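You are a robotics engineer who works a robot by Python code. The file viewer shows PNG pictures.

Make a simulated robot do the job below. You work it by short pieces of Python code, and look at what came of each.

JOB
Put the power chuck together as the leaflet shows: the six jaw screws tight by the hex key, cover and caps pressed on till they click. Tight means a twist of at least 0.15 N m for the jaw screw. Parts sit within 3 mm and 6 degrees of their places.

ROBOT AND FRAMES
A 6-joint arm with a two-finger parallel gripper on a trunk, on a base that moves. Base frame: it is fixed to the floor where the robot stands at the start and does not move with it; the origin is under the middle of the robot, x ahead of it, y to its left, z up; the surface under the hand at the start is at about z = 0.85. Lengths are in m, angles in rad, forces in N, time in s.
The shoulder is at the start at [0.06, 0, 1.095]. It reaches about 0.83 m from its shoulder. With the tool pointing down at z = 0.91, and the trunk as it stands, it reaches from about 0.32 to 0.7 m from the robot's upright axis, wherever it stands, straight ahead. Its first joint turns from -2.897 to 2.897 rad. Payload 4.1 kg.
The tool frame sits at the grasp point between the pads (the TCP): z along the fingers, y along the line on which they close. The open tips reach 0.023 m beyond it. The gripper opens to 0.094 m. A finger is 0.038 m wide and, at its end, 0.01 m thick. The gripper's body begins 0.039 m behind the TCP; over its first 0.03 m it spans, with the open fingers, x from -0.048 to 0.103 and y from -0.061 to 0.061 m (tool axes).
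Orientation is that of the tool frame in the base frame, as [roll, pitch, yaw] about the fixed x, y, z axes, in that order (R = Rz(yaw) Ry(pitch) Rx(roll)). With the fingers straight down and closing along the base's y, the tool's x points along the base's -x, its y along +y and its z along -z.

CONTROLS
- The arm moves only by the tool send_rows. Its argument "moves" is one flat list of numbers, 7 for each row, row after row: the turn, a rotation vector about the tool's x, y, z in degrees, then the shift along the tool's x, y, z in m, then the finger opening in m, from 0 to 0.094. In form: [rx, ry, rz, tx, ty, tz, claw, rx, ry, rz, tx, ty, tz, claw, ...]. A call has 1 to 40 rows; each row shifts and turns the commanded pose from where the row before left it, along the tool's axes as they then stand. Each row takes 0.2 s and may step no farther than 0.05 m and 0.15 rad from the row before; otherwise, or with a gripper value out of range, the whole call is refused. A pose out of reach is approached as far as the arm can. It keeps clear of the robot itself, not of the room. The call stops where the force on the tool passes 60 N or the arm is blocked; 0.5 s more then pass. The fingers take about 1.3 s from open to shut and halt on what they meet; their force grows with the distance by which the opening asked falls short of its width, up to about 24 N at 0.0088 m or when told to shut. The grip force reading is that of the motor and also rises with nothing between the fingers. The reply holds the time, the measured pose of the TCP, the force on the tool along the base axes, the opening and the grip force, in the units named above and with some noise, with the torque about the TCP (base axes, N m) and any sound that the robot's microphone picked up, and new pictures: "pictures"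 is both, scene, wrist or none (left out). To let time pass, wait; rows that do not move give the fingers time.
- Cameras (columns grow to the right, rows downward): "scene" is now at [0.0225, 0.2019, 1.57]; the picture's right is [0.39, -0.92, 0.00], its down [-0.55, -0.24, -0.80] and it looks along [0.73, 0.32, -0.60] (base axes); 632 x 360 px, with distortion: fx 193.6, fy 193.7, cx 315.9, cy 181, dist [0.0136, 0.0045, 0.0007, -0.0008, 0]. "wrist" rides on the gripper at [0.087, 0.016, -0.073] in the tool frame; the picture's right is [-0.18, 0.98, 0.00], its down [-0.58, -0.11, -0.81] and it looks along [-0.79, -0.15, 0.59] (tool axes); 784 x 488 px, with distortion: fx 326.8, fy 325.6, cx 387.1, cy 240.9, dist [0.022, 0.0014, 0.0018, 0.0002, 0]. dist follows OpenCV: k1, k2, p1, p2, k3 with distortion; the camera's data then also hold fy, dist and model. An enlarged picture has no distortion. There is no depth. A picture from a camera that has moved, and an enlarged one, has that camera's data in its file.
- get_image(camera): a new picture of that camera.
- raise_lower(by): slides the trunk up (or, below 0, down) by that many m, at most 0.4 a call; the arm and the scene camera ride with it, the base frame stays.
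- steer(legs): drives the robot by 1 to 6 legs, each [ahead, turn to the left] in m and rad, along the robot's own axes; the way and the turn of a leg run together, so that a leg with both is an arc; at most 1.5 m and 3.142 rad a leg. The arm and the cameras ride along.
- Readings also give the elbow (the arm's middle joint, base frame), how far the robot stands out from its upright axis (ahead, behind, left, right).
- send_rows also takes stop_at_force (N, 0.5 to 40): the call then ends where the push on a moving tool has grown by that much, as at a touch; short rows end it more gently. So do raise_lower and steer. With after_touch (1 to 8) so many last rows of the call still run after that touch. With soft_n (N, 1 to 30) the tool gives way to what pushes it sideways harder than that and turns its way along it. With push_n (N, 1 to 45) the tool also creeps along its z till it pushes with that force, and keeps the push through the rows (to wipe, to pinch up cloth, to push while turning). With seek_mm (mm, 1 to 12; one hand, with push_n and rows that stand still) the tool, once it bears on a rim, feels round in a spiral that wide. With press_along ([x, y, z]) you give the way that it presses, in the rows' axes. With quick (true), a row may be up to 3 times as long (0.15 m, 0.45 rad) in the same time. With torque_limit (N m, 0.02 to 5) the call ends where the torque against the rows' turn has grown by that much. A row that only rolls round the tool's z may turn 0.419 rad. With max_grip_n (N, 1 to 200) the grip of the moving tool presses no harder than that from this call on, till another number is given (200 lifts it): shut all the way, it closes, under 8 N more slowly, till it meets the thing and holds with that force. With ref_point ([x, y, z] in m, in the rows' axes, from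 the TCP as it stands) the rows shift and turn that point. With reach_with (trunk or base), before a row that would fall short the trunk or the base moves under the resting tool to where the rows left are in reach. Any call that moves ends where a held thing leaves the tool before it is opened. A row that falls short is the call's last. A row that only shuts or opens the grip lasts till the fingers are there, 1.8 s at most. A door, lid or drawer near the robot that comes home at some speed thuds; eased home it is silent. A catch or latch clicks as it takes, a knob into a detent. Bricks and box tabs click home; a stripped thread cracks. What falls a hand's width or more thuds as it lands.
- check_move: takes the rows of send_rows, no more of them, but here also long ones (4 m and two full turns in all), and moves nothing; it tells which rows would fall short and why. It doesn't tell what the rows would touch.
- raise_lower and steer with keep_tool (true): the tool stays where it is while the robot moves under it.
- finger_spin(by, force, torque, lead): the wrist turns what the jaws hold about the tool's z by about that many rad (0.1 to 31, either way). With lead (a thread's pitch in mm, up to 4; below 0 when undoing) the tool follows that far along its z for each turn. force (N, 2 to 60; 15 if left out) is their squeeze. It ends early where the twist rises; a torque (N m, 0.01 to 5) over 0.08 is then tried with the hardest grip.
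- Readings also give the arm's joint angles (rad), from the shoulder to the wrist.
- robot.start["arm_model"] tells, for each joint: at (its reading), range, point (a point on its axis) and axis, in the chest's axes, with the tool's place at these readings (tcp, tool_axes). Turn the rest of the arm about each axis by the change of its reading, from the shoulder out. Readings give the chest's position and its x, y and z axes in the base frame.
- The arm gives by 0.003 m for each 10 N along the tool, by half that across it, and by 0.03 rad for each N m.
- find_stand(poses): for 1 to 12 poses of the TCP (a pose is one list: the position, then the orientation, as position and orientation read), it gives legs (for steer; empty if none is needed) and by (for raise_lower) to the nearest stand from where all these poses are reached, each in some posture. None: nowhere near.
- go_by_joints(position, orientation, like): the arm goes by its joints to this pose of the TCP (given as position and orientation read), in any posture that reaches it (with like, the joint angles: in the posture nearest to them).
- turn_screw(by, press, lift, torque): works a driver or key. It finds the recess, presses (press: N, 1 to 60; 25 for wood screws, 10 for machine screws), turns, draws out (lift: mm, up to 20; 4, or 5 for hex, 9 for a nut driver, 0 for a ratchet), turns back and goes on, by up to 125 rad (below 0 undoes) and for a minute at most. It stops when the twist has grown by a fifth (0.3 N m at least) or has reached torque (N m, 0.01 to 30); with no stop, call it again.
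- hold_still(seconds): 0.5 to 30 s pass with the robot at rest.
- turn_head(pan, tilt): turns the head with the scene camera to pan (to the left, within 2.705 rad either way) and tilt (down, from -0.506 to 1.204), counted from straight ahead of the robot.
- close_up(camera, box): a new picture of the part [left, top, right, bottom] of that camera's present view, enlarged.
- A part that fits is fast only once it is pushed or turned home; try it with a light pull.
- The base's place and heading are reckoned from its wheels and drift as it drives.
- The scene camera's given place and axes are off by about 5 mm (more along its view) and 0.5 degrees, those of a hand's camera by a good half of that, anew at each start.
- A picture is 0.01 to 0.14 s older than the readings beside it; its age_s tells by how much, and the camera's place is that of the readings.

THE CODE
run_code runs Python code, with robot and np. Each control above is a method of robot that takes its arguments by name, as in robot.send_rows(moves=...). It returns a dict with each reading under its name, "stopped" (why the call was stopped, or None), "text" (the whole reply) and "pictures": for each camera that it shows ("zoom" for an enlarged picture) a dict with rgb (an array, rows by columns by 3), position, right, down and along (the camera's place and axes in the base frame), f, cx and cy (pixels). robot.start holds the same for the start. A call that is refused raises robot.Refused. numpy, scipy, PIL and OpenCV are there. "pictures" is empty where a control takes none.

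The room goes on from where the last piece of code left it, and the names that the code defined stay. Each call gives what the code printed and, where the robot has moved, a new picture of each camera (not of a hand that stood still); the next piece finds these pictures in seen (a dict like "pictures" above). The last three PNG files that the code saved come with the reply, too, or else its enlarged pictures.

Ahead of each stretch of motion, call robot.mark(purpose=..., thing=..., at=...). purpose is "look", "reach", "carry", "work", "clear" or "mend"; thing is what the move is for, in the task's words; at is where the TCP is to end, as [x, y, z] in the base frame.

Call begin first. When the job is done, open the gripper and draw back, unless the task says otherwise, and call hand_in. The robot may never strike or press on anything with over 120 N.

Request:
begin()

```text
The code runs in /workdir/runs/start0.
t: 0.0
position: [0.4294, 0.0268, 1.2135]
orientation: [-3.141, 0.001, -3.14]
contact_force: [0.6, -0.4, 0.2]
torque: [0.0, 0.01, -0.01]
gripper_width: 0.0939
gripper_force: 0.0
joint angles: [-0.072, -0.014, 0.0, 1.744, 0.0, 1.414, 0.072]
elbow: [0.0905, 0.0012, 1.4076]
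trunk travel left (down, up): [-0.525, 0.065]
robot x, y, heading: [-0.0045, -0.0009, -0.004]
stands out: [0.477, 0.255, 0.305, 0.268]
chest position: [0.0015, 0.001, 1.0944]
chest axes: [[1.0, 0.0, 0.0], [0.0, 1.0, -0.0001], [0.0, 0.0001, 1.0]]
head pan, tilt: [0.405, 0.646]
at 0 s; pictures: scene, wrist
```

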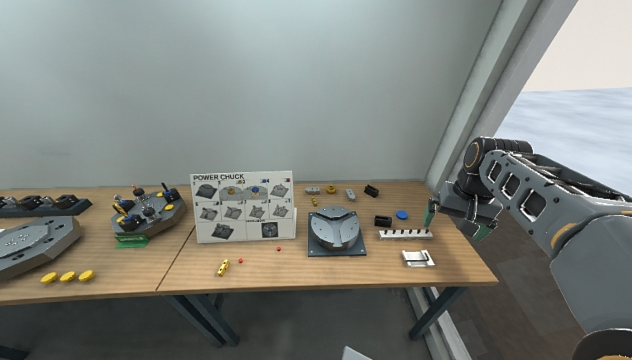

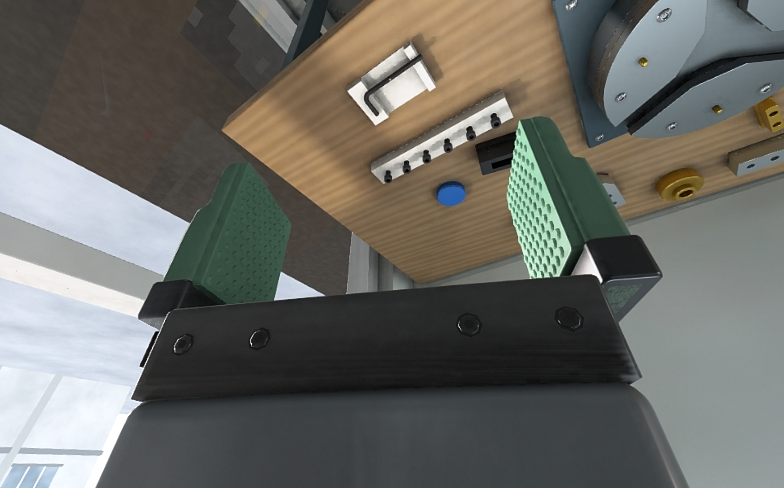

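```python
import cv2, json
from PIL import Image
print(robot.start.keys())
print({k:v for k,v in robot.start.items() if k not in ('pictures','text')})
def save(p,name):
    Image.fromarray(np.asarray(p['rgb']).astype(np.uint8)).save(name)
def cam(p): return {k:v for k,v in p.items() if k!='rgb'}
for c in robot.start['pictures']: print(c,cam(robot.start['pictures'][c]))
r=robot.close_up(camera='scene',box=[185,165,305,250]); p=r['pictures']['zoom']; print(p['rgb'].shape,cam(p)); save(p,'a.png')
r=robot.close_up(camera='scene',box=[295,175,445,275]); p=r['pictures']['zoom']; save(p,'b.png')
r=robot.close_up(camera='scene',box=[100,170,300,290]); p=r['pictures']['zoom']; save(p,'c.png')
```

```text
dict_keys(['stopped', 'text', 't', 'position', 'orientation', 'contact_force', 'torque', 'gripper_width', 'gripper_force', 'joint angles', 'elbow', 'trunk travel left (down, up)', 'robot x, y, heading', 'stands out', 'chest position', 'chest axes', 'head pan, tilt', 'pictures', 'arm_model'])
{'stopped': None, 't': 0.0, 'position': [0.4294, 0.0268, 1.2135], 'orientation': [-3.141, 0.001, -3.14], 'contact_force': [0.6, -0.4, 0.2], 'torque': [0.0, 0.01, -0.01], 'gripper_width': 0.0939, 'gripper_force': 0.0, 'joint angles': [-0.072, -0.014, 0.0, 1.744, 0.0, 1.414, 0.072], 'elbow': [0.0905, 0.0012, 1.4076], 'trunk travel left (down, up)': [-0.525, 0.065], 'robot x, y, heading': [-0.0045, -0.0009, -0.004], 'stands out': [0.477, 0.255, 0.305, 0.268], 'chest position': [0.0015, 0.001, 1.0944], 'chest axes': [[1.0, 0.0, 0.0], [0.0, 1.0, -0.0001], [0.0, 0.0001, 1.0]], 'head pan, tilt': [0.405, 0.646], 'arm_model': {'at': [-0.07173, -0.01449, 0.0, 1.74306, 0.0, 1.41302, 0.07191], 'range': [[-2.86234, 2.86234], [-1.46608, 2.05949], [0.0, 0.0], [0.03491, 2.56563], [-2.86234, 2.86234], [-2.00713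, 2.00713], [-3.00197, 3.00197]], 'point': [[0.06, -0.0001, -0.1608], [0.06, -0.0001, 0.0001], [0.0587, -0.0002, 0.0937], [0.0917, 0.0022, 0.3127], [0.2035, 0.0102, 0.3316], [0.4291, 0.0264, 0.2956], [0.4291, 0.0264, 0.2256]], 'axis': [[0.0, 0.0001, -1.0], [-0.0716, 0.9974, 0.0001], [0.0, 0.0, 0.0], [-0.0716, 0.9974, 0.0001], [0.985, 0.0708, -0.1571], [-0.0717, 0.9974, 0.0], [0.0001, 0.0, -1.0]], 'slides': [False, False, False, False, False, False, False], 'tcp': [0.4291, 0.0264, 0.1186], 'tool_axes': [[-1.0, 0.0002, -0.0001], [0.0002, 1.0, 0.0], [0.0001, 0.0, -1.0]]}}
scene {'position': array([0.0225, 0.2019, 1.57  ]), 'right': array([ 3.947e-01, -9.188e-01,  1.000e-04]), 'down': array([-0.5531, -0.2377, -0.7985]), 'along': array([ 0.7336,  0.3151, -0.6021]), 'f': 193.6, 'cx': 315.9, 'cy': 181.0, 'fy': 193.7, 'dist': array([ 0.0136,  0.0045,  0.0007, -0.0008,  0.    ]), 'model': 'radial', 'age_s': 0.078}
wrist {'position': array([0.3405, 0.043 , 1.2866]), 'right': array([1.843e-01, 9.829e-01, 2.000e-04]), 'down': array([ 0.5809, -0.1091,  0.8067]), 'along': array([ 0.7928, -0.1486, -0.591 ]), 'f': 326.8, 'cx': 387.1, 'cy': 240.9, 'fy': 325.6, 'dist': array([0.022 , 0.0014, 0.0018, 0.0002, 0.    ]), 'model': 'radial', 'age_s': 0.078}
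(357, 632, 3) {'position': array([0.0225, 0.2019, 1.57  ]), 'right': array([ 3.947e-01, -9.188e-01,  1.000e-04]), 'down': array([-0.5531, -0.2377, -0.7985]), 'along': array([ 0.7336,  0.3151, -0.6021]), 'f': 816.4, 'cx': 612.4, 'cy': 67.2, 'age_s': 0.078}
at 0 s; pictures: a.png, b.png, c.png
```

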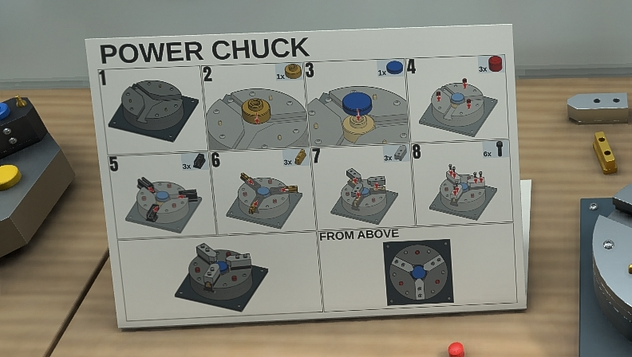

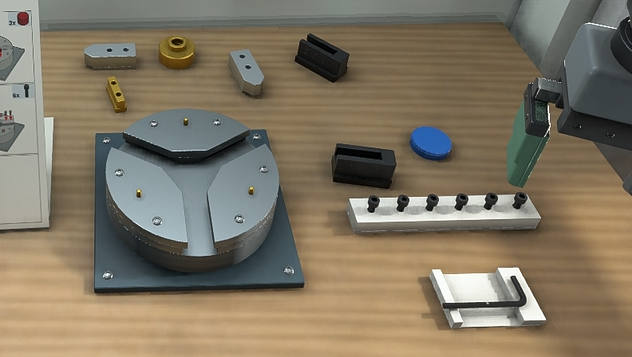

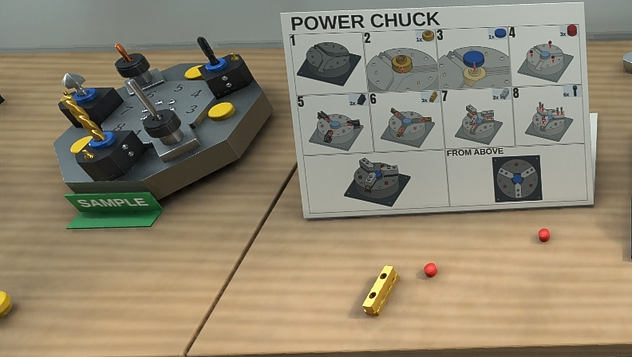

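```python
def zoom(camera,box,name,scale=2):
    r=robot.close_up(camera=camera,box=box); p=r['pictures']['zoom']
    im=np.asarray(p['rgb']).astype(np.uint8)
    if scale!=1: im=cv2.resize(im,None,fx=scale,fy=scale,interpolation=cv2.INTER_CUBIC)
    Image.fromarray(im).save(name)
    return p
p=zoom('scene',[188,178,248,212],'a.png');print(cam(p))
p=zoom('scene',[238,176,298,210],'b.png')
p=zoom('scene',[190,198,250,232],'c.png')
```

```text
{'position': array([0.0225, 0.2019, 1.57  ]), 'right': array([ 3.947e-01, -9.188e-01,  1.000e-04]), 'down': array([-0.5531, -0.2377, -0.7985]), 'along': array([ 0.7336,  0.3151, -0.6021]), 'f': 2043.0, 'cx': 1342.4, 'cy': 32.0, 'age_s': 0.078}
at 0 s; pictures: a.png, b.png, c.png
```

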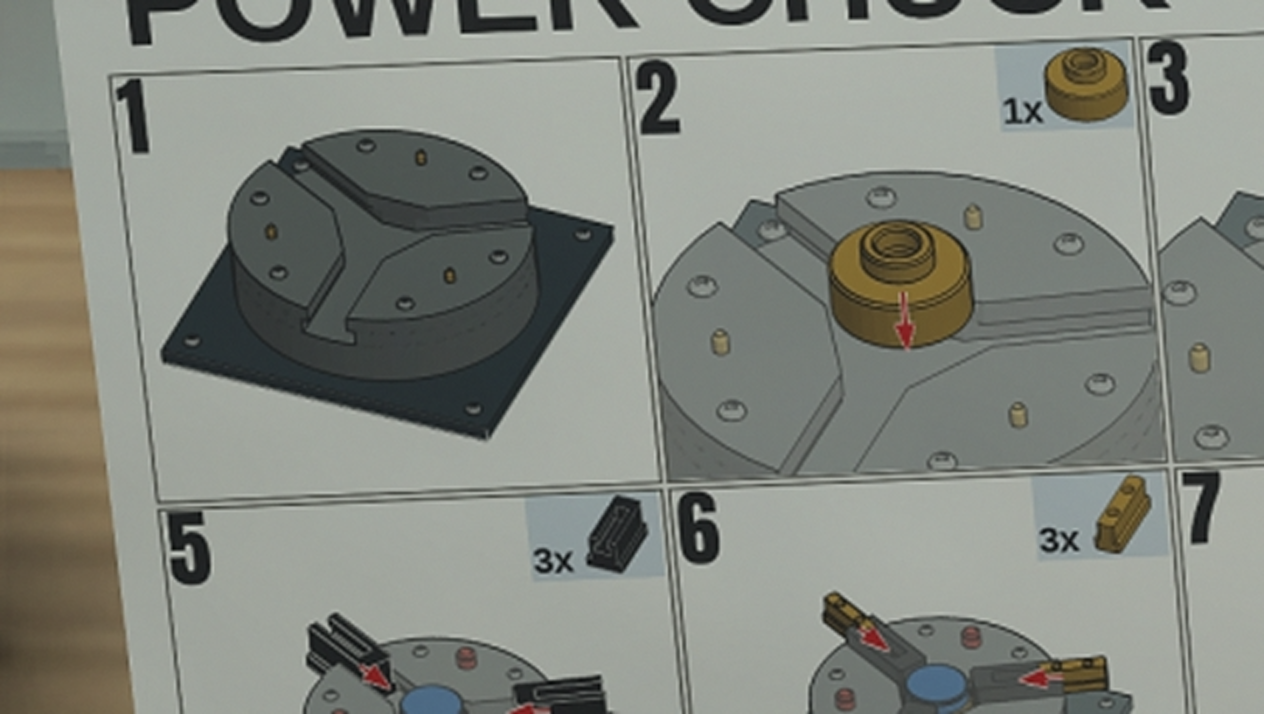

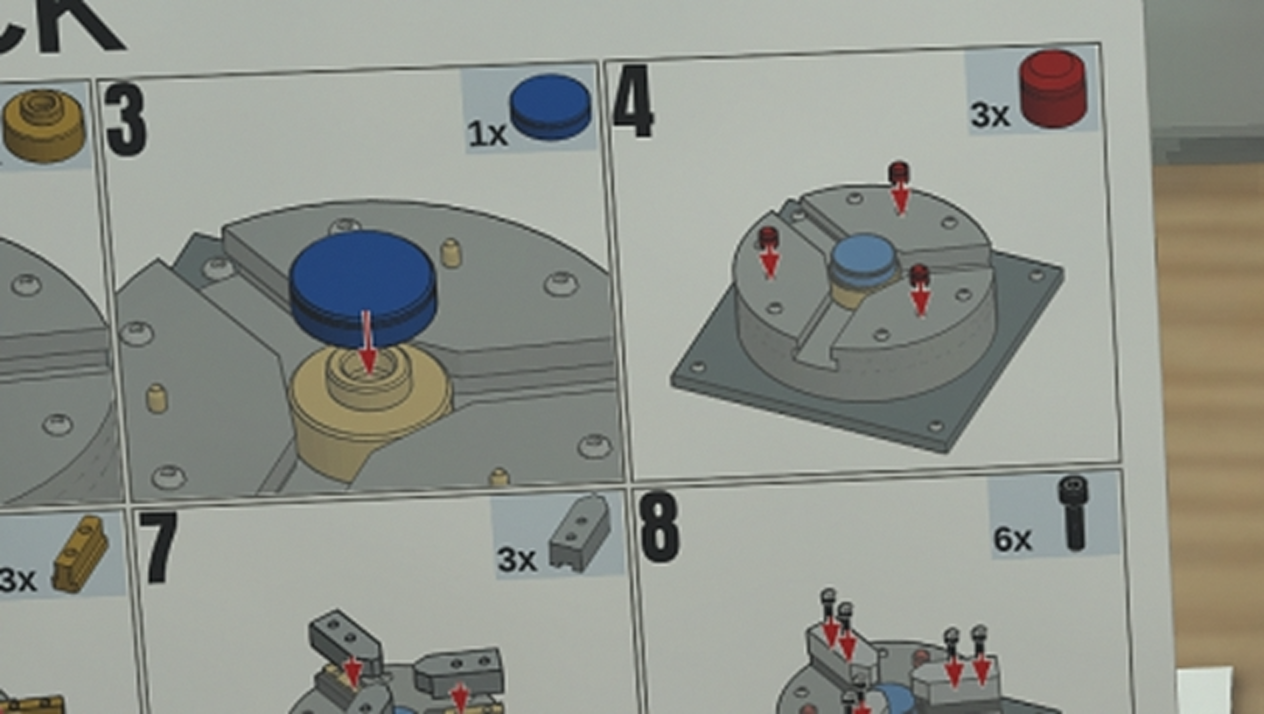

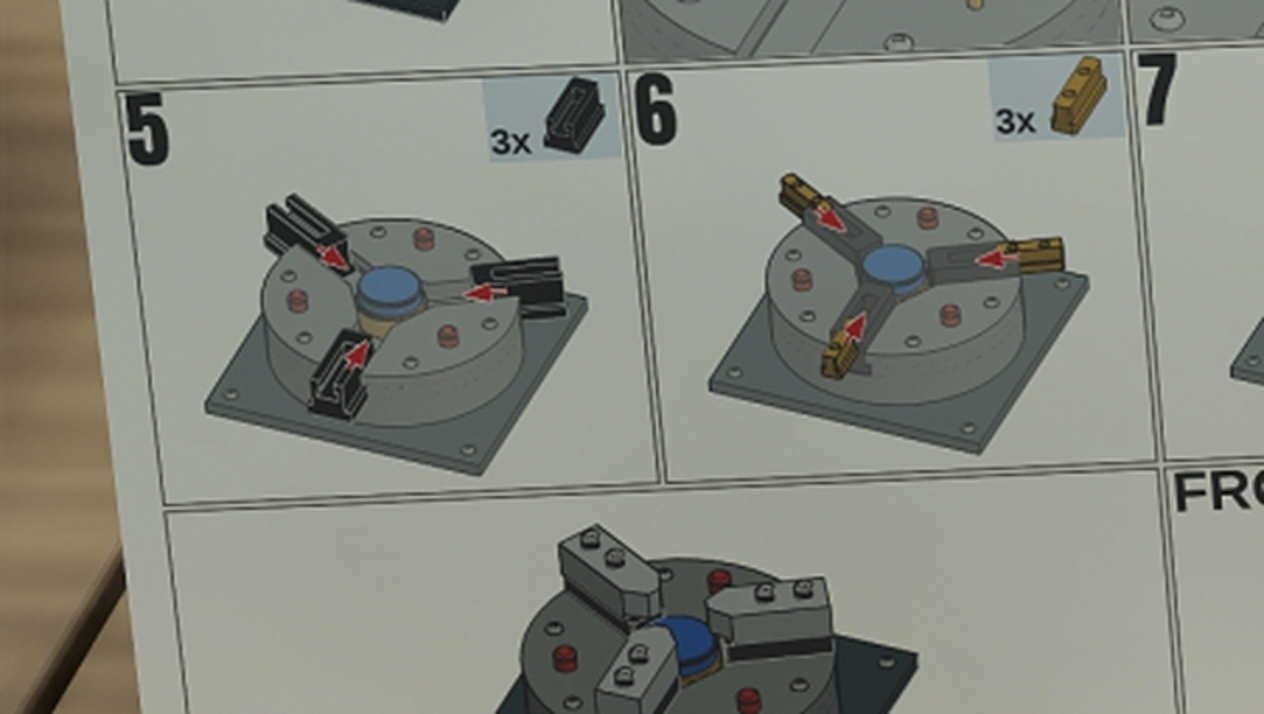

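```python
p=zoom('scene',[240,196,300,230],'a.png')
p=zoom('scene',[240,214,300,248],'b.png')
p=zoom('scene',[195,214,255,248],'c.png')
```

```text
at 0 s; pictures: a.png, b.png, c.png
```

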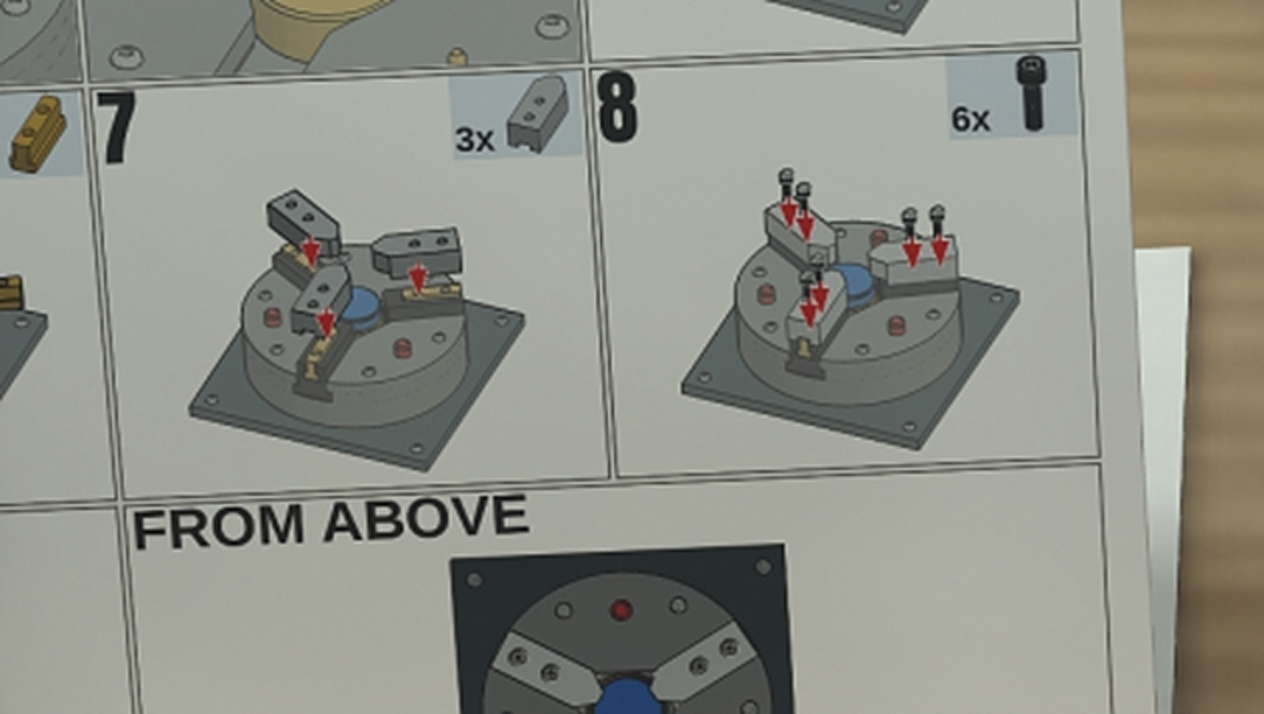

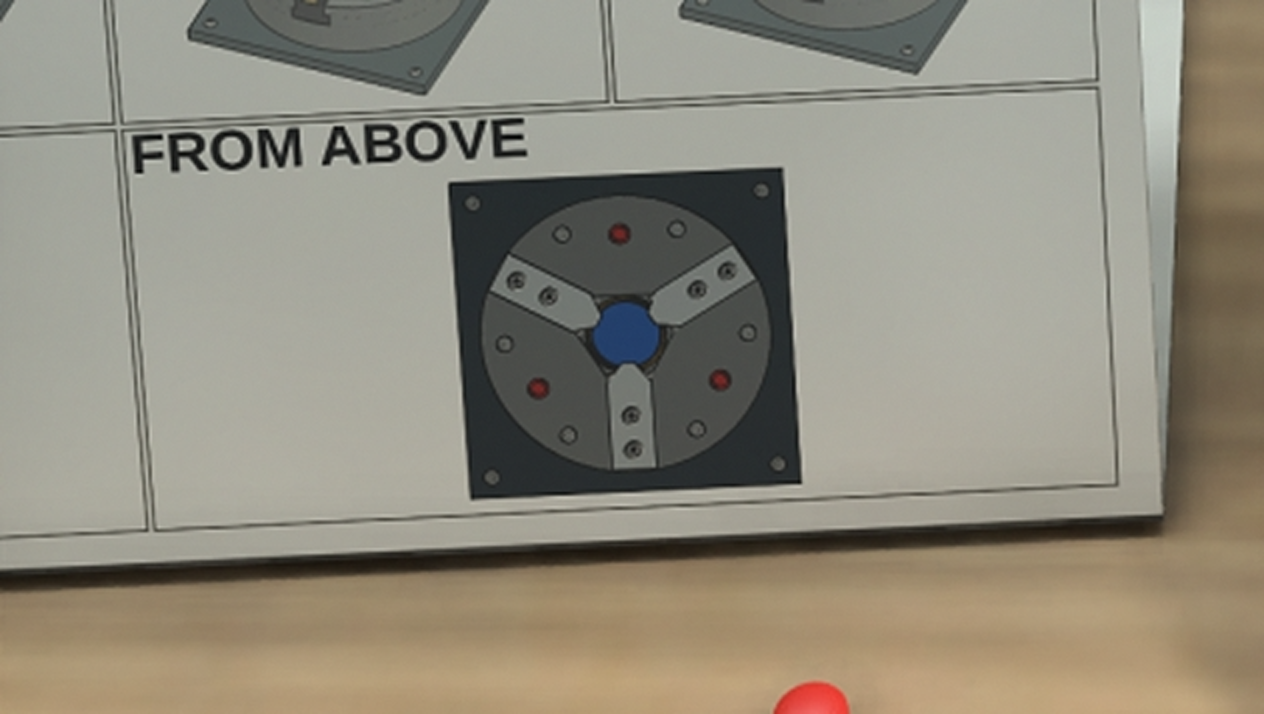

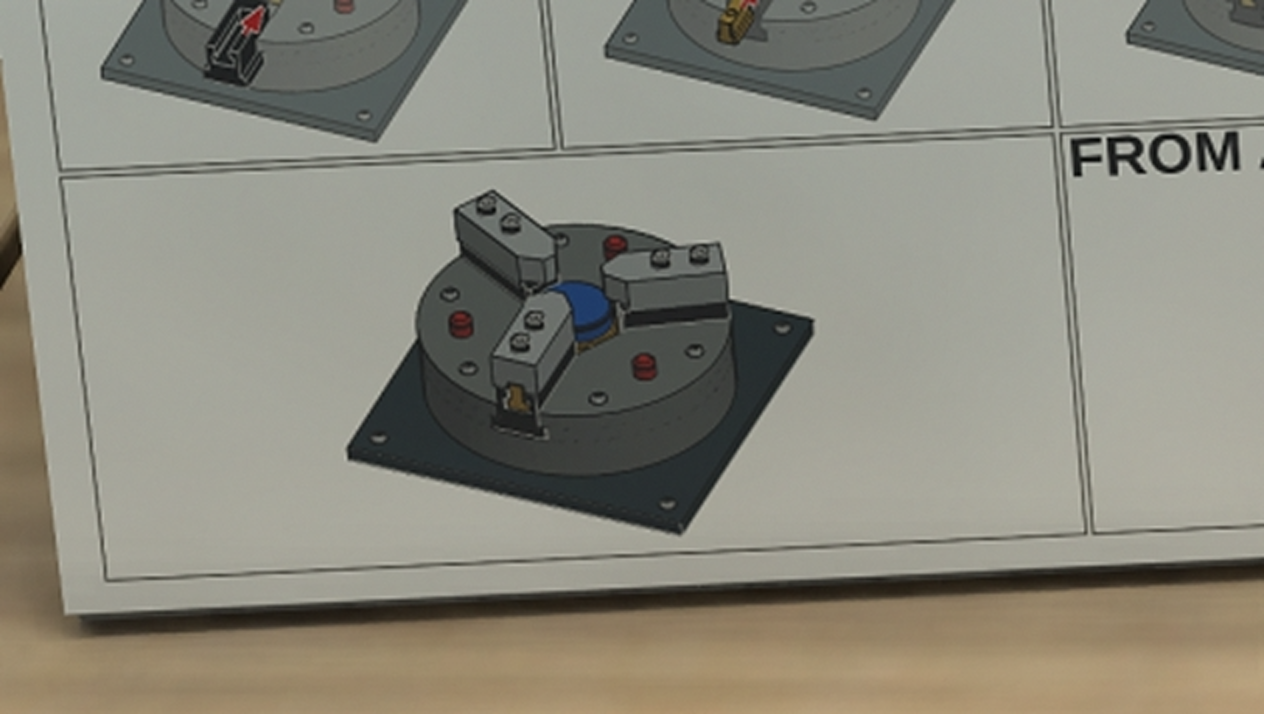

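```python
p=zoom('scene',[295,178,385,228],'a.png')
p=zoom('scene',[360,200,450,275],'b.png')
p=zoom('scene',[0,180,200,300],'c.png')
```

```text
at 0 s; pictures: a.png, b.png, c.png
```

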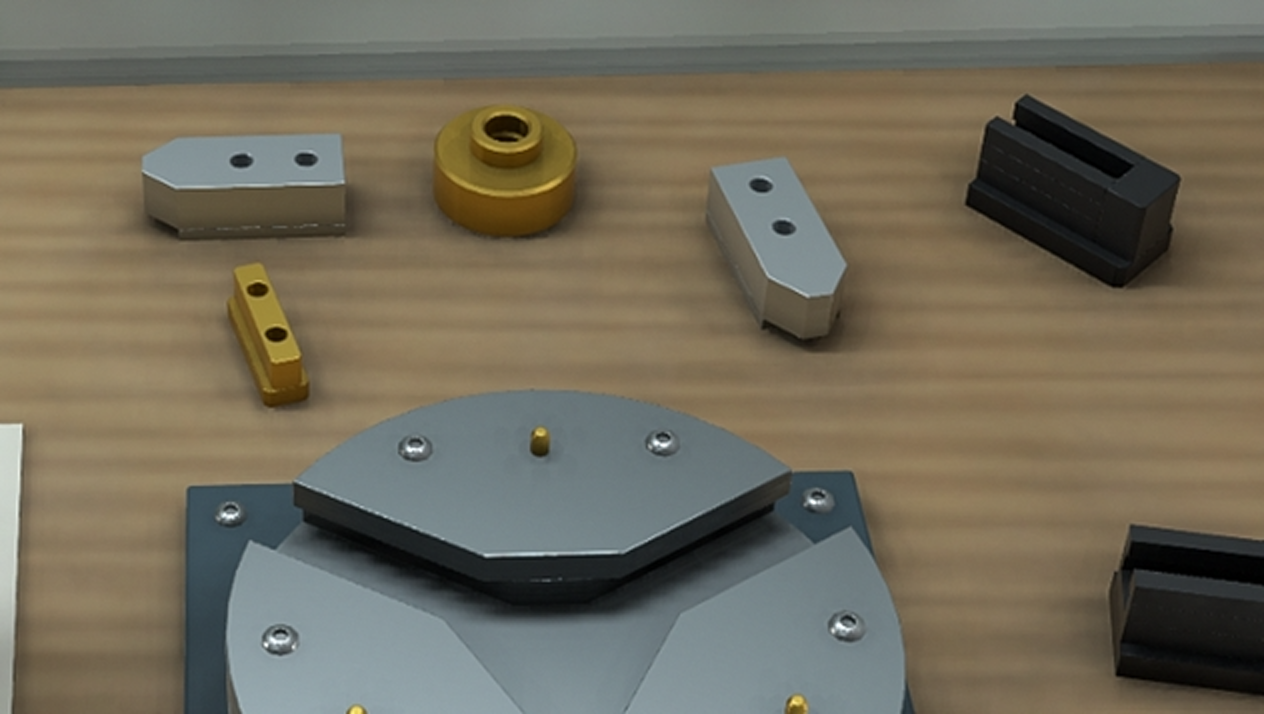

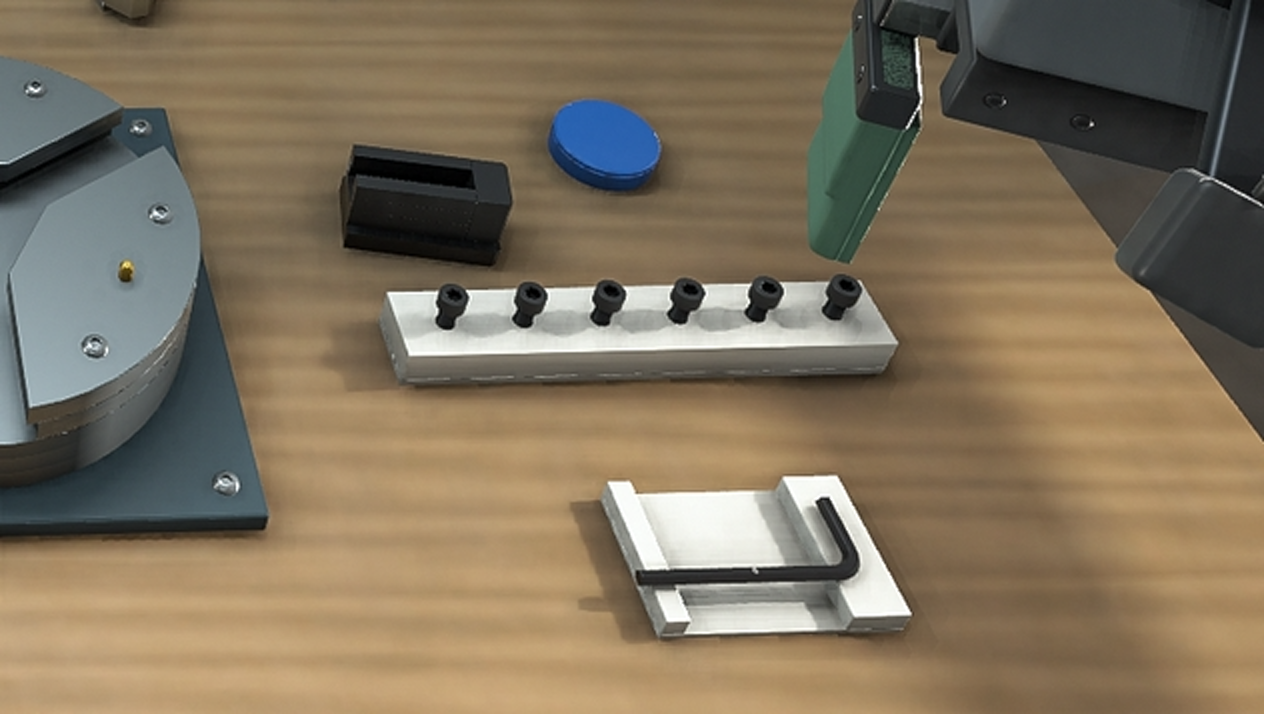

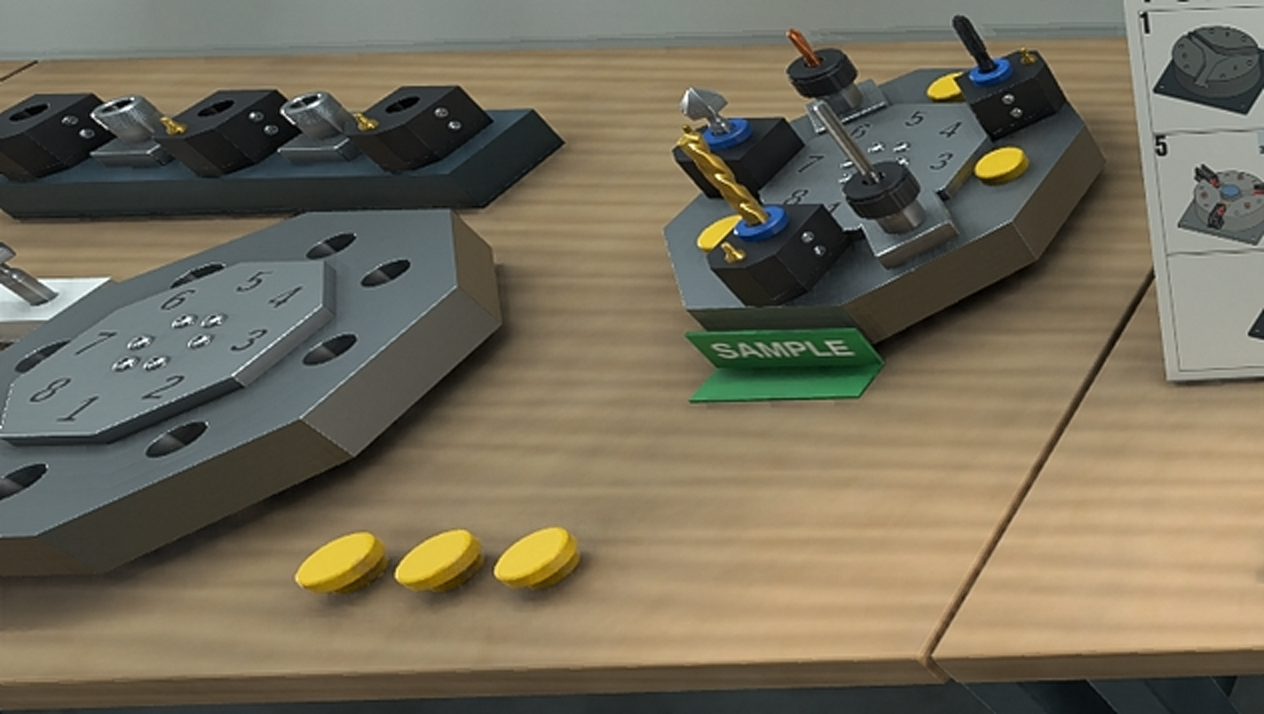

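```python
p=zoom('wrist',[330,20,560,220],'a.png',1.5)
p=zoom('wrist',[540,0,784,220],'b.png',1.5)
p=zoom('scene',[200,235,320,295],'c.png')
```

```text
at 0 s; pictures: a.png, b.png, c.png
```

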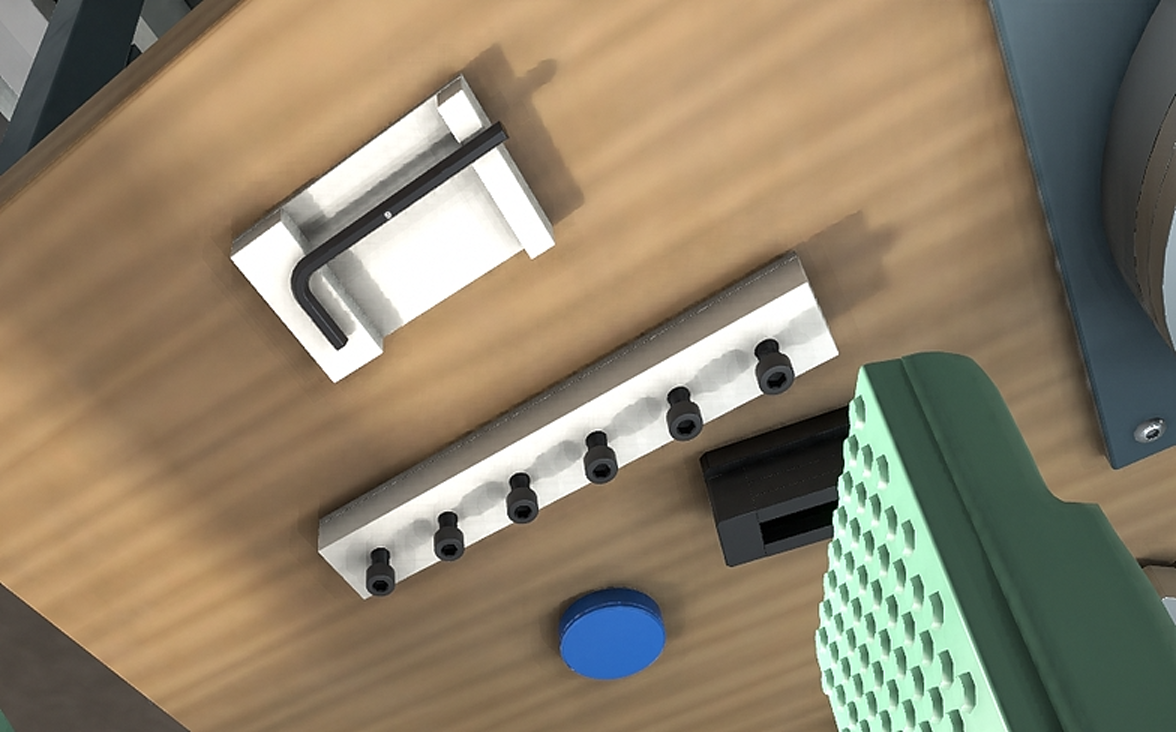

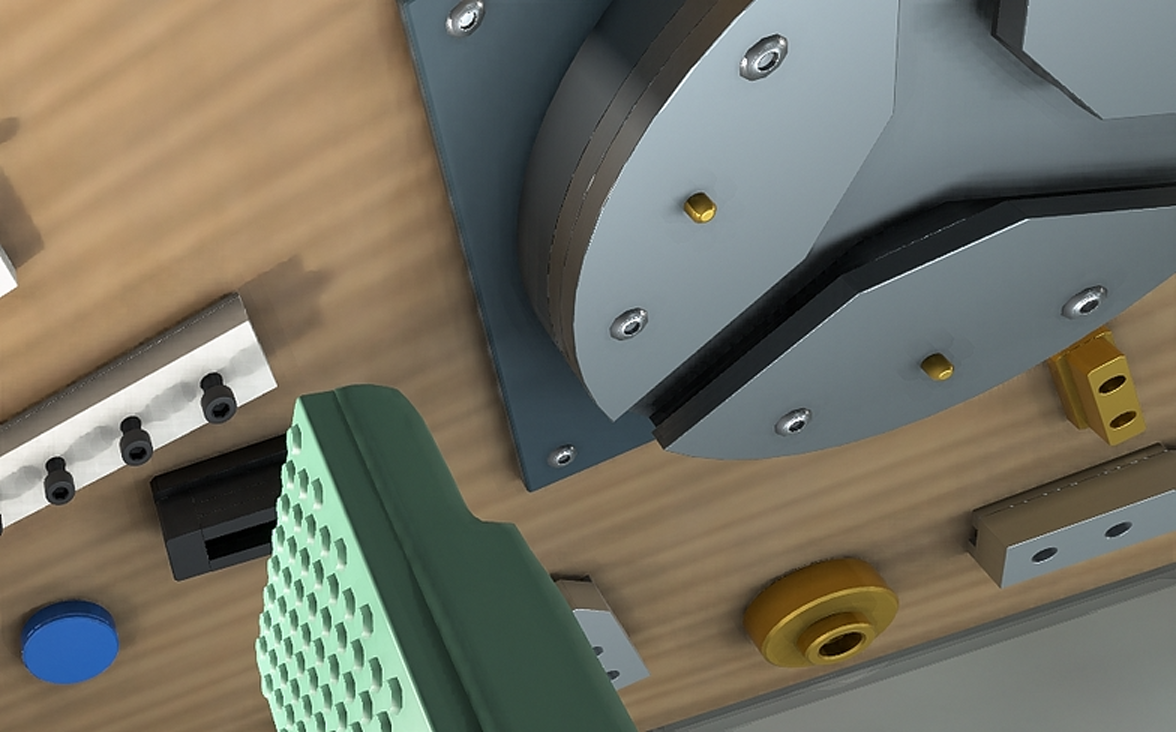

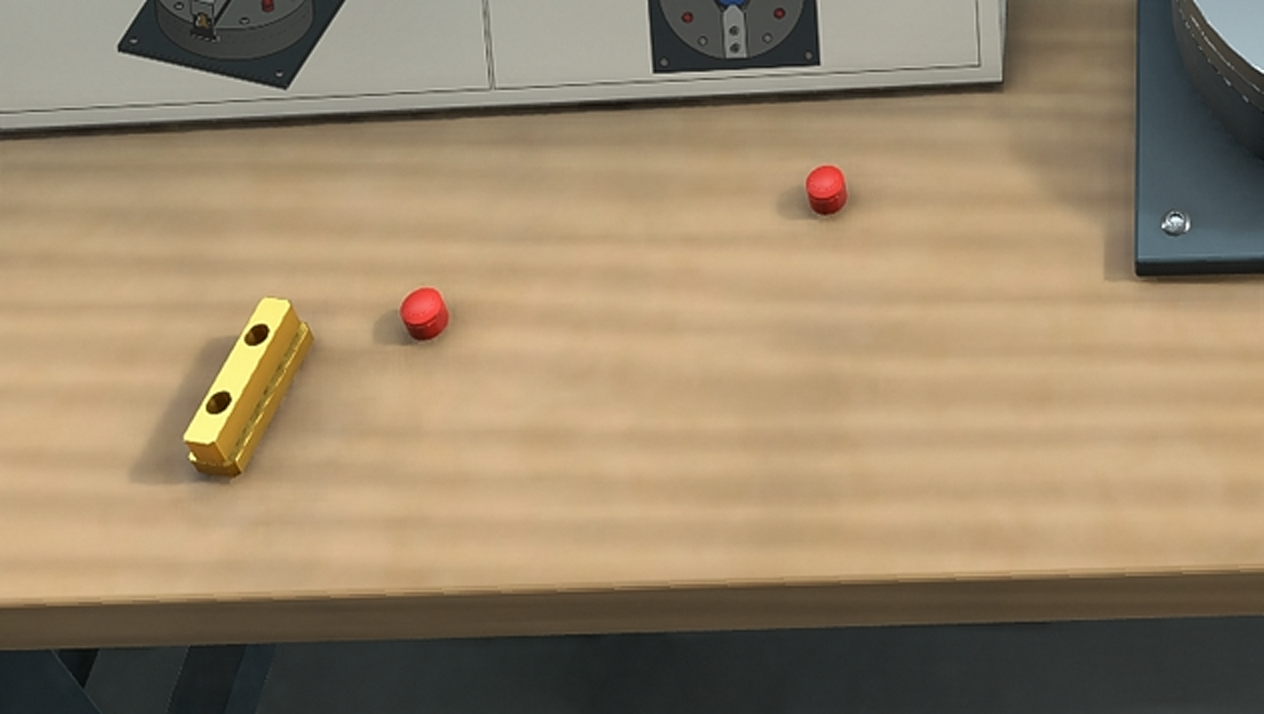

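```python
from scipy.spatial.transform import Rotation as Rot
np.set_printoptions(precision=4,suppress=True,linewidth=150)
def ray(p,u,v):
    f=p['f']; fy=p.get('fy',f)
    if 'dist' in p and p.get('dist') is not None:
        K=np.array([[f,0,p['cx']],[0,fy,p['cy']],[0,0,1.]])
        x,y=cv2.undistortPoints(np.array([[[u,v]]],float),K,np.array(p['dist'],float))[0,0]
    else: x,y=(u-p['cx'])/f,(v-p['cy'])/fy
    d=np.array(p['along'])+x*np.array(p['right'])+y*np.array(p['down'])
    return np.array(p['position'],float),d/np.linalg.norm(d)
def onz(p,u,v,z):
    o,d=ray(p,u,v); return o+d*(z-o[2])/d[2]
def proj(p,X):
    X=np.atleast_2d(np.array(X,float))-np.array(p['position'])
    c=np.stack([X@np.array(p['right']),X@np.array(p['down']),X@np.array(p['along'])],1)
    f=p['f']; fy=p.get('fy',f)
    if 'dist' in p and p.get('dist') is not None:
        K=np.array([[f,0,p['cx']],[0,fy,p['cy']],[0,0,1.]])
        return cv2.projectPoints(c,np.zeros(3),np.zeros(3),K,np.array(p['dist'],float))[0][:,0]
    return np.stack([p['cx']+f*c[:,0]/c[:,2],p['cy']+fy*c[:,1]/c[:,2]],1)
def tri(obs):
    A=np.zeros((3,3));b=np.zeros(3)
    for p,u,v in obs:
        o,d=ray(p,u,v); M=np.eye(3)-np.outer(d,d); A+=M;b+=M@o
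    X=np.linalg.solve(A,b)
    res=[np.linalg.norm(np.cross(X-ray(p,u,v)[0],ray(p,u,v)[1])) for p,u,v in obs]
    return X,np.array(res)
S0=robot.start['pictures']['scene'];W0=robot.start['pictures']['wrist']
for n,(u,v) in dict(leafL=(198,243),leafR=(296,238),plateFL=(307,257),plateFR=(367,255),plateBL=(308,213),plateBR=(356,212),tn1=(223,269),cap1=(240.5,262),cap2=(278.5,250),hub=(331,191),jaw1=(313,192),jaw2=(350,197),bj1=(371,193),bj2=(383,223),cover=(402,216),rackL=(381,239),rackR=(432,238),key=(418,261),tabFR=(498,281),tabFL=(156,291),tabBR=(425,180),tabBL=(200,186),tn2=(315,203)).items():
    print(n,onz(S0,u,v,0.85))
print(tri([(S0,402,214.5),(W0,451,194.5)]))
print(tri([(S0,331,187),(W0,685,192)]))
im=np.asarray(S0['rgb']).astype(np.uint8);Image.fromarray(cv2.resize(im,None,fx=2.5,fy=2.5,interpolation=cv2.INTER_CUBIC)).save('a.png')
```

```text
leafL [0.292  0.8704 0.85  ]
leafR [0.4793 0.4941 0.85  ]
plateFL [0.4156 0.4099 0.85  ]
plateFR [0.5207 0.1882 0.85  ]
plateBL [0.6368 0.5093 0.85  ]
plateBR [0.7397 0.2876 0.85  ]
tn1 [0.2446 0.6848 0.85  ]
cap1 [0.2932 0.6428 0.85  ]
cap2 [0.3975 0.5332 0.85  ]
hub [0.8461 0.4606 0.85  ]
jaw1 [0.7968 0.5526 0.85  ]
jaw2 [0.8389 0.346  0.85  ]
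bj1 [0.9196 0.2451 0.85  ]
bj2 [0.72   0.1515 0.85  ]
cover [0.8037 0.0713 0.85  ]
rackL [0.623 0.147 0.85 ]
rackR [ 0.7184 -0.0586  0.85  ]
key [ 0.5754 -0.0026  0.85  ]
tabFR [ 0.6085 -0.2658  0.85  ]
tabFL [0.0957 0.8394 0.85  ]
tabBR [ 1.1767 -0.0386  0.85  ]
tabBL [0.5834 1.1913 0.85  ]
tn2 [0.7178 0.5058 0.85  ]
(array([0.7751, 0.0776, 0.8806]), array([0.0038, 0.0038]))
(array([0.8229, 0.4553, 0.8958]), array([0.0022, 0.0022]))
at 0 s; pictures: a.png
```

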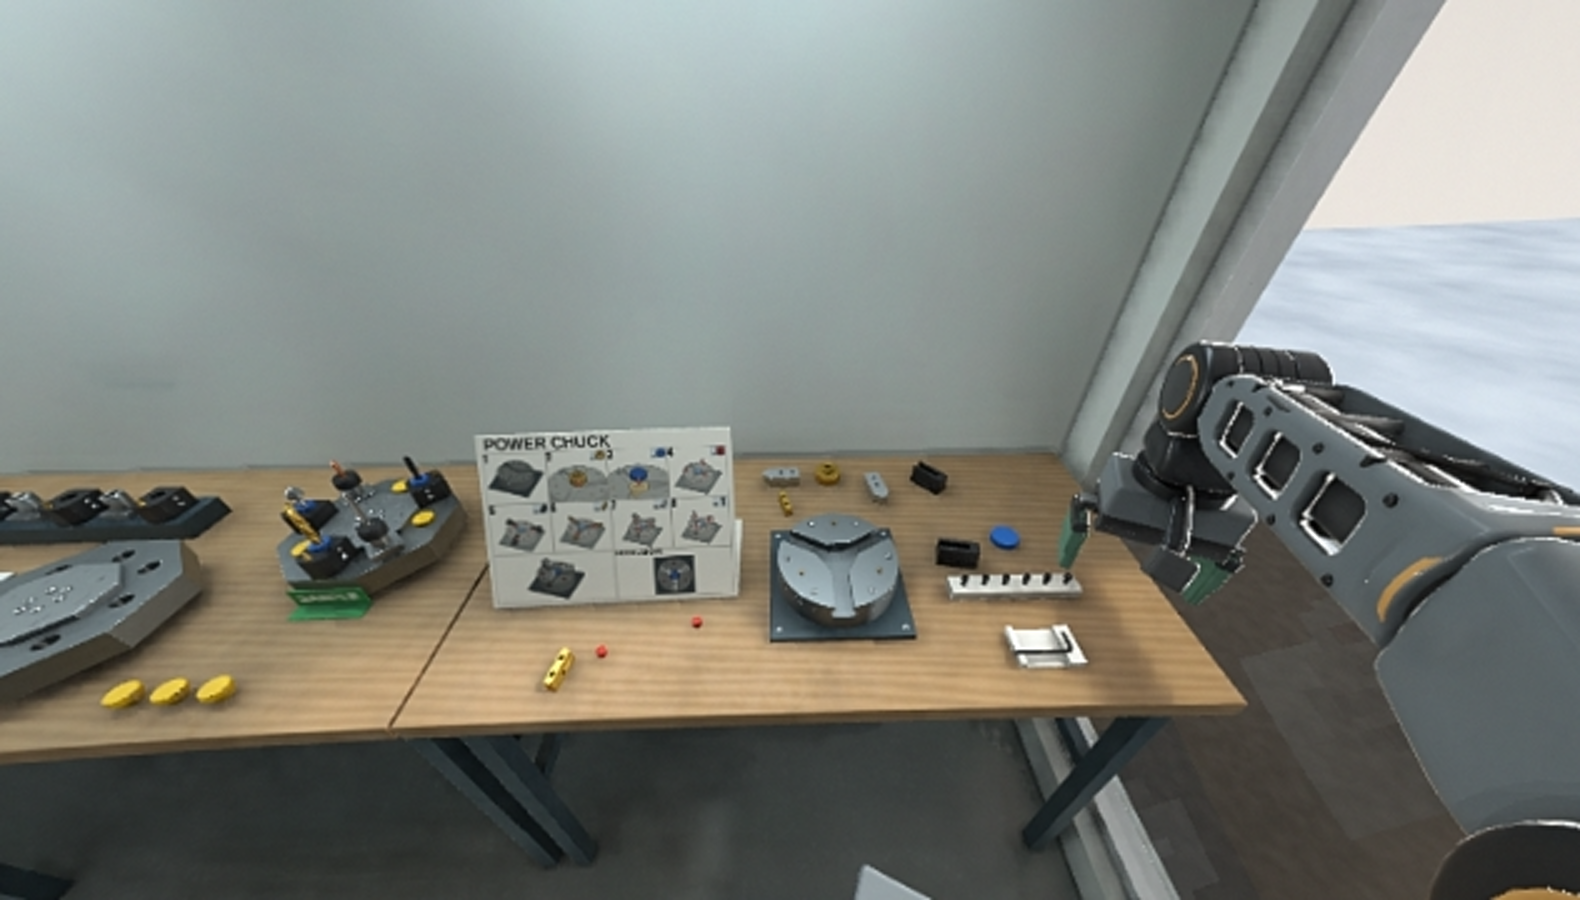

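```python
import time
# keep enlarged start views for later measuring
Z0={}
for n,box in dict(chuck=[300,200,376,262],back=[295,178,385,228],right=[368,203,448,273],left=[205,240,295,285],leaf=[185,165,305,250]).items():
    Z0[n]=robot.close_up(camera='scene',box=box)['pictures']['zoom']
robot.mark(purpose='look',thing='room for the base at the table',at=[0.4294,0.0268,1.2135])
r=robot.turn_head(pan=0.2,tilt=1.1)
print(r['text'])
S1=r['pictures']['scene']
im=np.asarray(S1['rgb']).astype(np.uint8);Image.fromarray(cv2.resize(im,None,fx=2,fy=2,interpolation=cv2.INTER_CUBIC)).save('a.png')
print(cam(S1))
```

```text
t: 1.3
position: [0.4294, 0.0268, 1.2135]
orientation: [-3.141, 0.001, -3.14]
contact_force: [0.0, -0.1, -0.4]
torque: [0.01, 0.01, 0.0]
gripper_width: 0.0939
gripper_force: 0.0
joint angles: [-0.072, -0.014, 0.0, 1.744, 0.0, 1.414, 0.072]
elbow: [0.0905, 0.0012, 1.4076]
trunk travel left (down, up): [-0.525, 0.065]
robot x, y, heading: [-0.0045, -0.0009, -0.004]
stands out: [0.477, 0.255, 0.29, 0.268]
chest position: [0.0015, 0.001, 1.0944]
chest axes: [[1.0, 0.0, 0.0], [0.0, 1.0, -0.0001], [0.0, 0.0001, 1.0]]
head pan, tilt: [0.199, 1.1]
{'position': array([0.0034, 0.1793, 1.5343]), 'right': array([ 0.1982, -0.9802,  0.0001]), 'down': array([-0.8735, -0.1766, -0.4536]), 'along': array([ 0.4446,  0.0898, -0.8912]), 'f': 193.6, 'cx': 315.9, 'cy': 181.0, 'fy': 193.7, 'dist': array([ 0.0136,  0.0045,  0.0007, -0.0008,  0.    ]), 'model': 'radial', 'age_s': 0.082}
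at 1 s; pictures: scene, wrist, a.png
```

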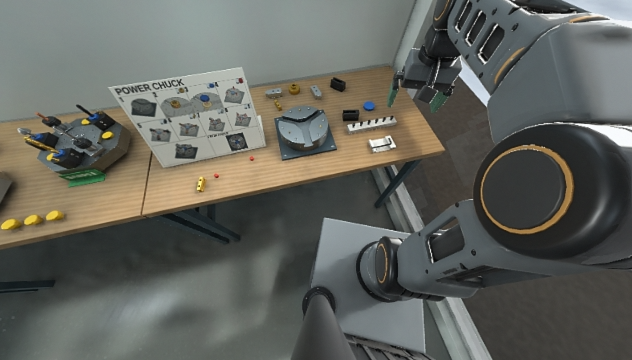

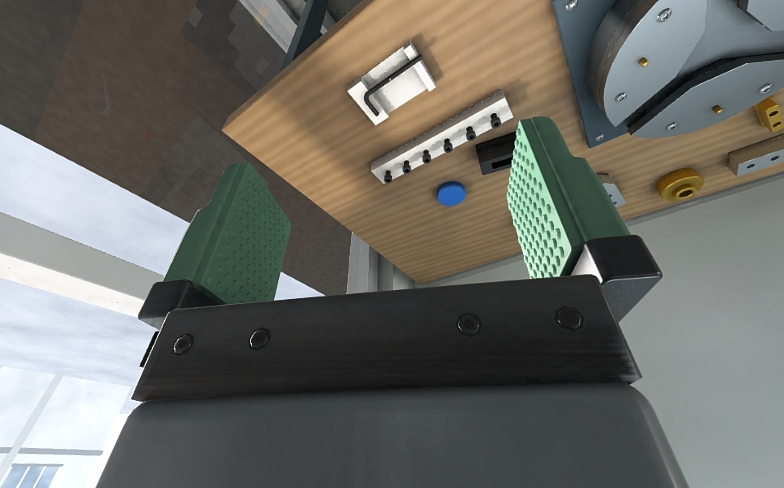

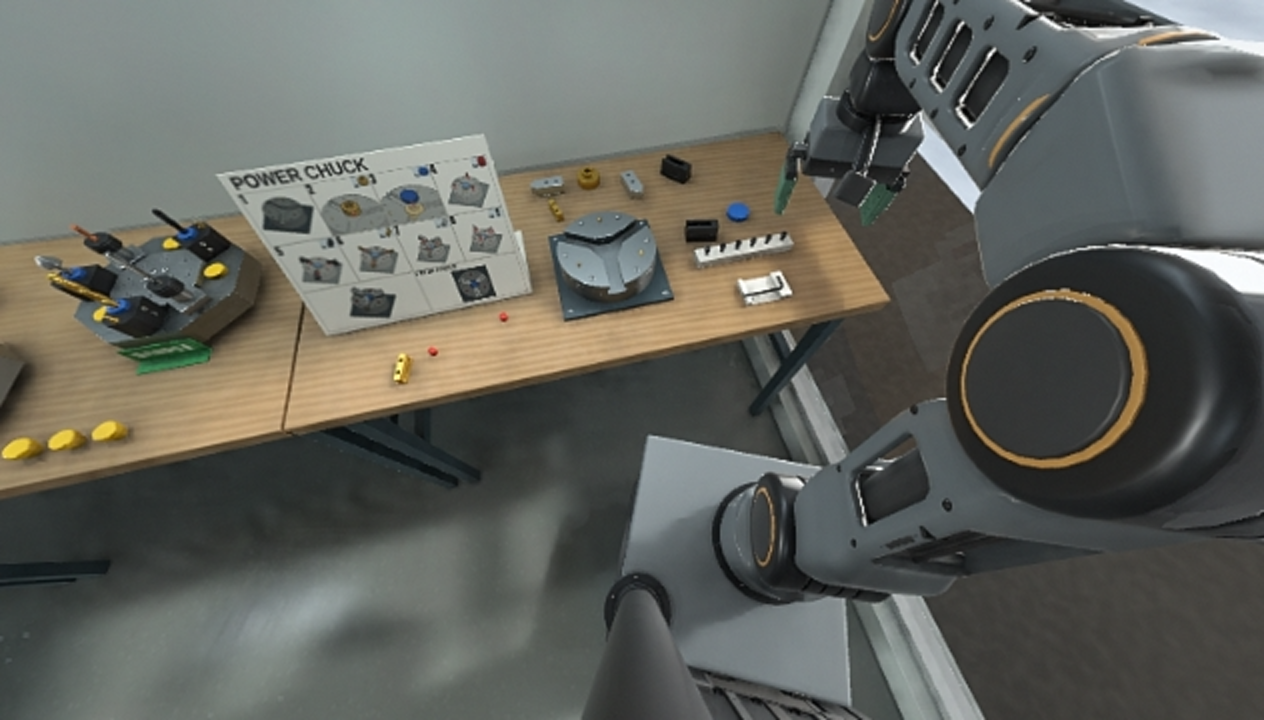

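```python
print(onz(S1,324.5,217.5,0.934),onz(S1,310.5,288,0.934),onz(S1,424,352,0.934),onz(S1,410,233,0.934))
for uv in [(444.5,150.5),(143,215.5),(0,245),(392,66)]: print(onz(S1,*uv,0.85))
print('leaf',onz(S1,163.5,166.5,0.85),onz(S1,266,146,0.85),onz(S1,261,116,0.855))
print(tri([(S0,190,174),(S1,108.5,86.5)]),tri([(S0,292.3,170.7),(S1,242.5,67.5)]))
p=zoom('scene',[225,60,345,170],'a.png')
Z1=p
p=zoom('scene',[300,200,440,360],'b.png')
p=zoom('wrist',[340,35,445,130],'c.png',1.5);ZK0=p
```

```text
[0.181  0.1873 0.934 ] [-0.018   0.1897  0.934 ] [-0.0913 -0.1016  0.934 ] [ 0.1856 -0.0769  0.934 ]
[ 0.598  -0.2631  0.85  ]
[0.0864 0.8282 0.85  ]
[-0.0824  1.1994  0.85  ]
[ 1.1423 -0.0283  0.85  ]
leaf [0.287  0.8701 0.85  ] [0.4695 0.4954 0.85  ] [0.6291 0.5707 0.855 ]
(array([0.4669, 1.0225, 1.0574]), array([0.0021, 0.0021])) (array([0.6885, 0.6142, 1.0468]), array([0.0024, 0.0024]))
at 1 s; pictures: a.png, b.png, c.png
```

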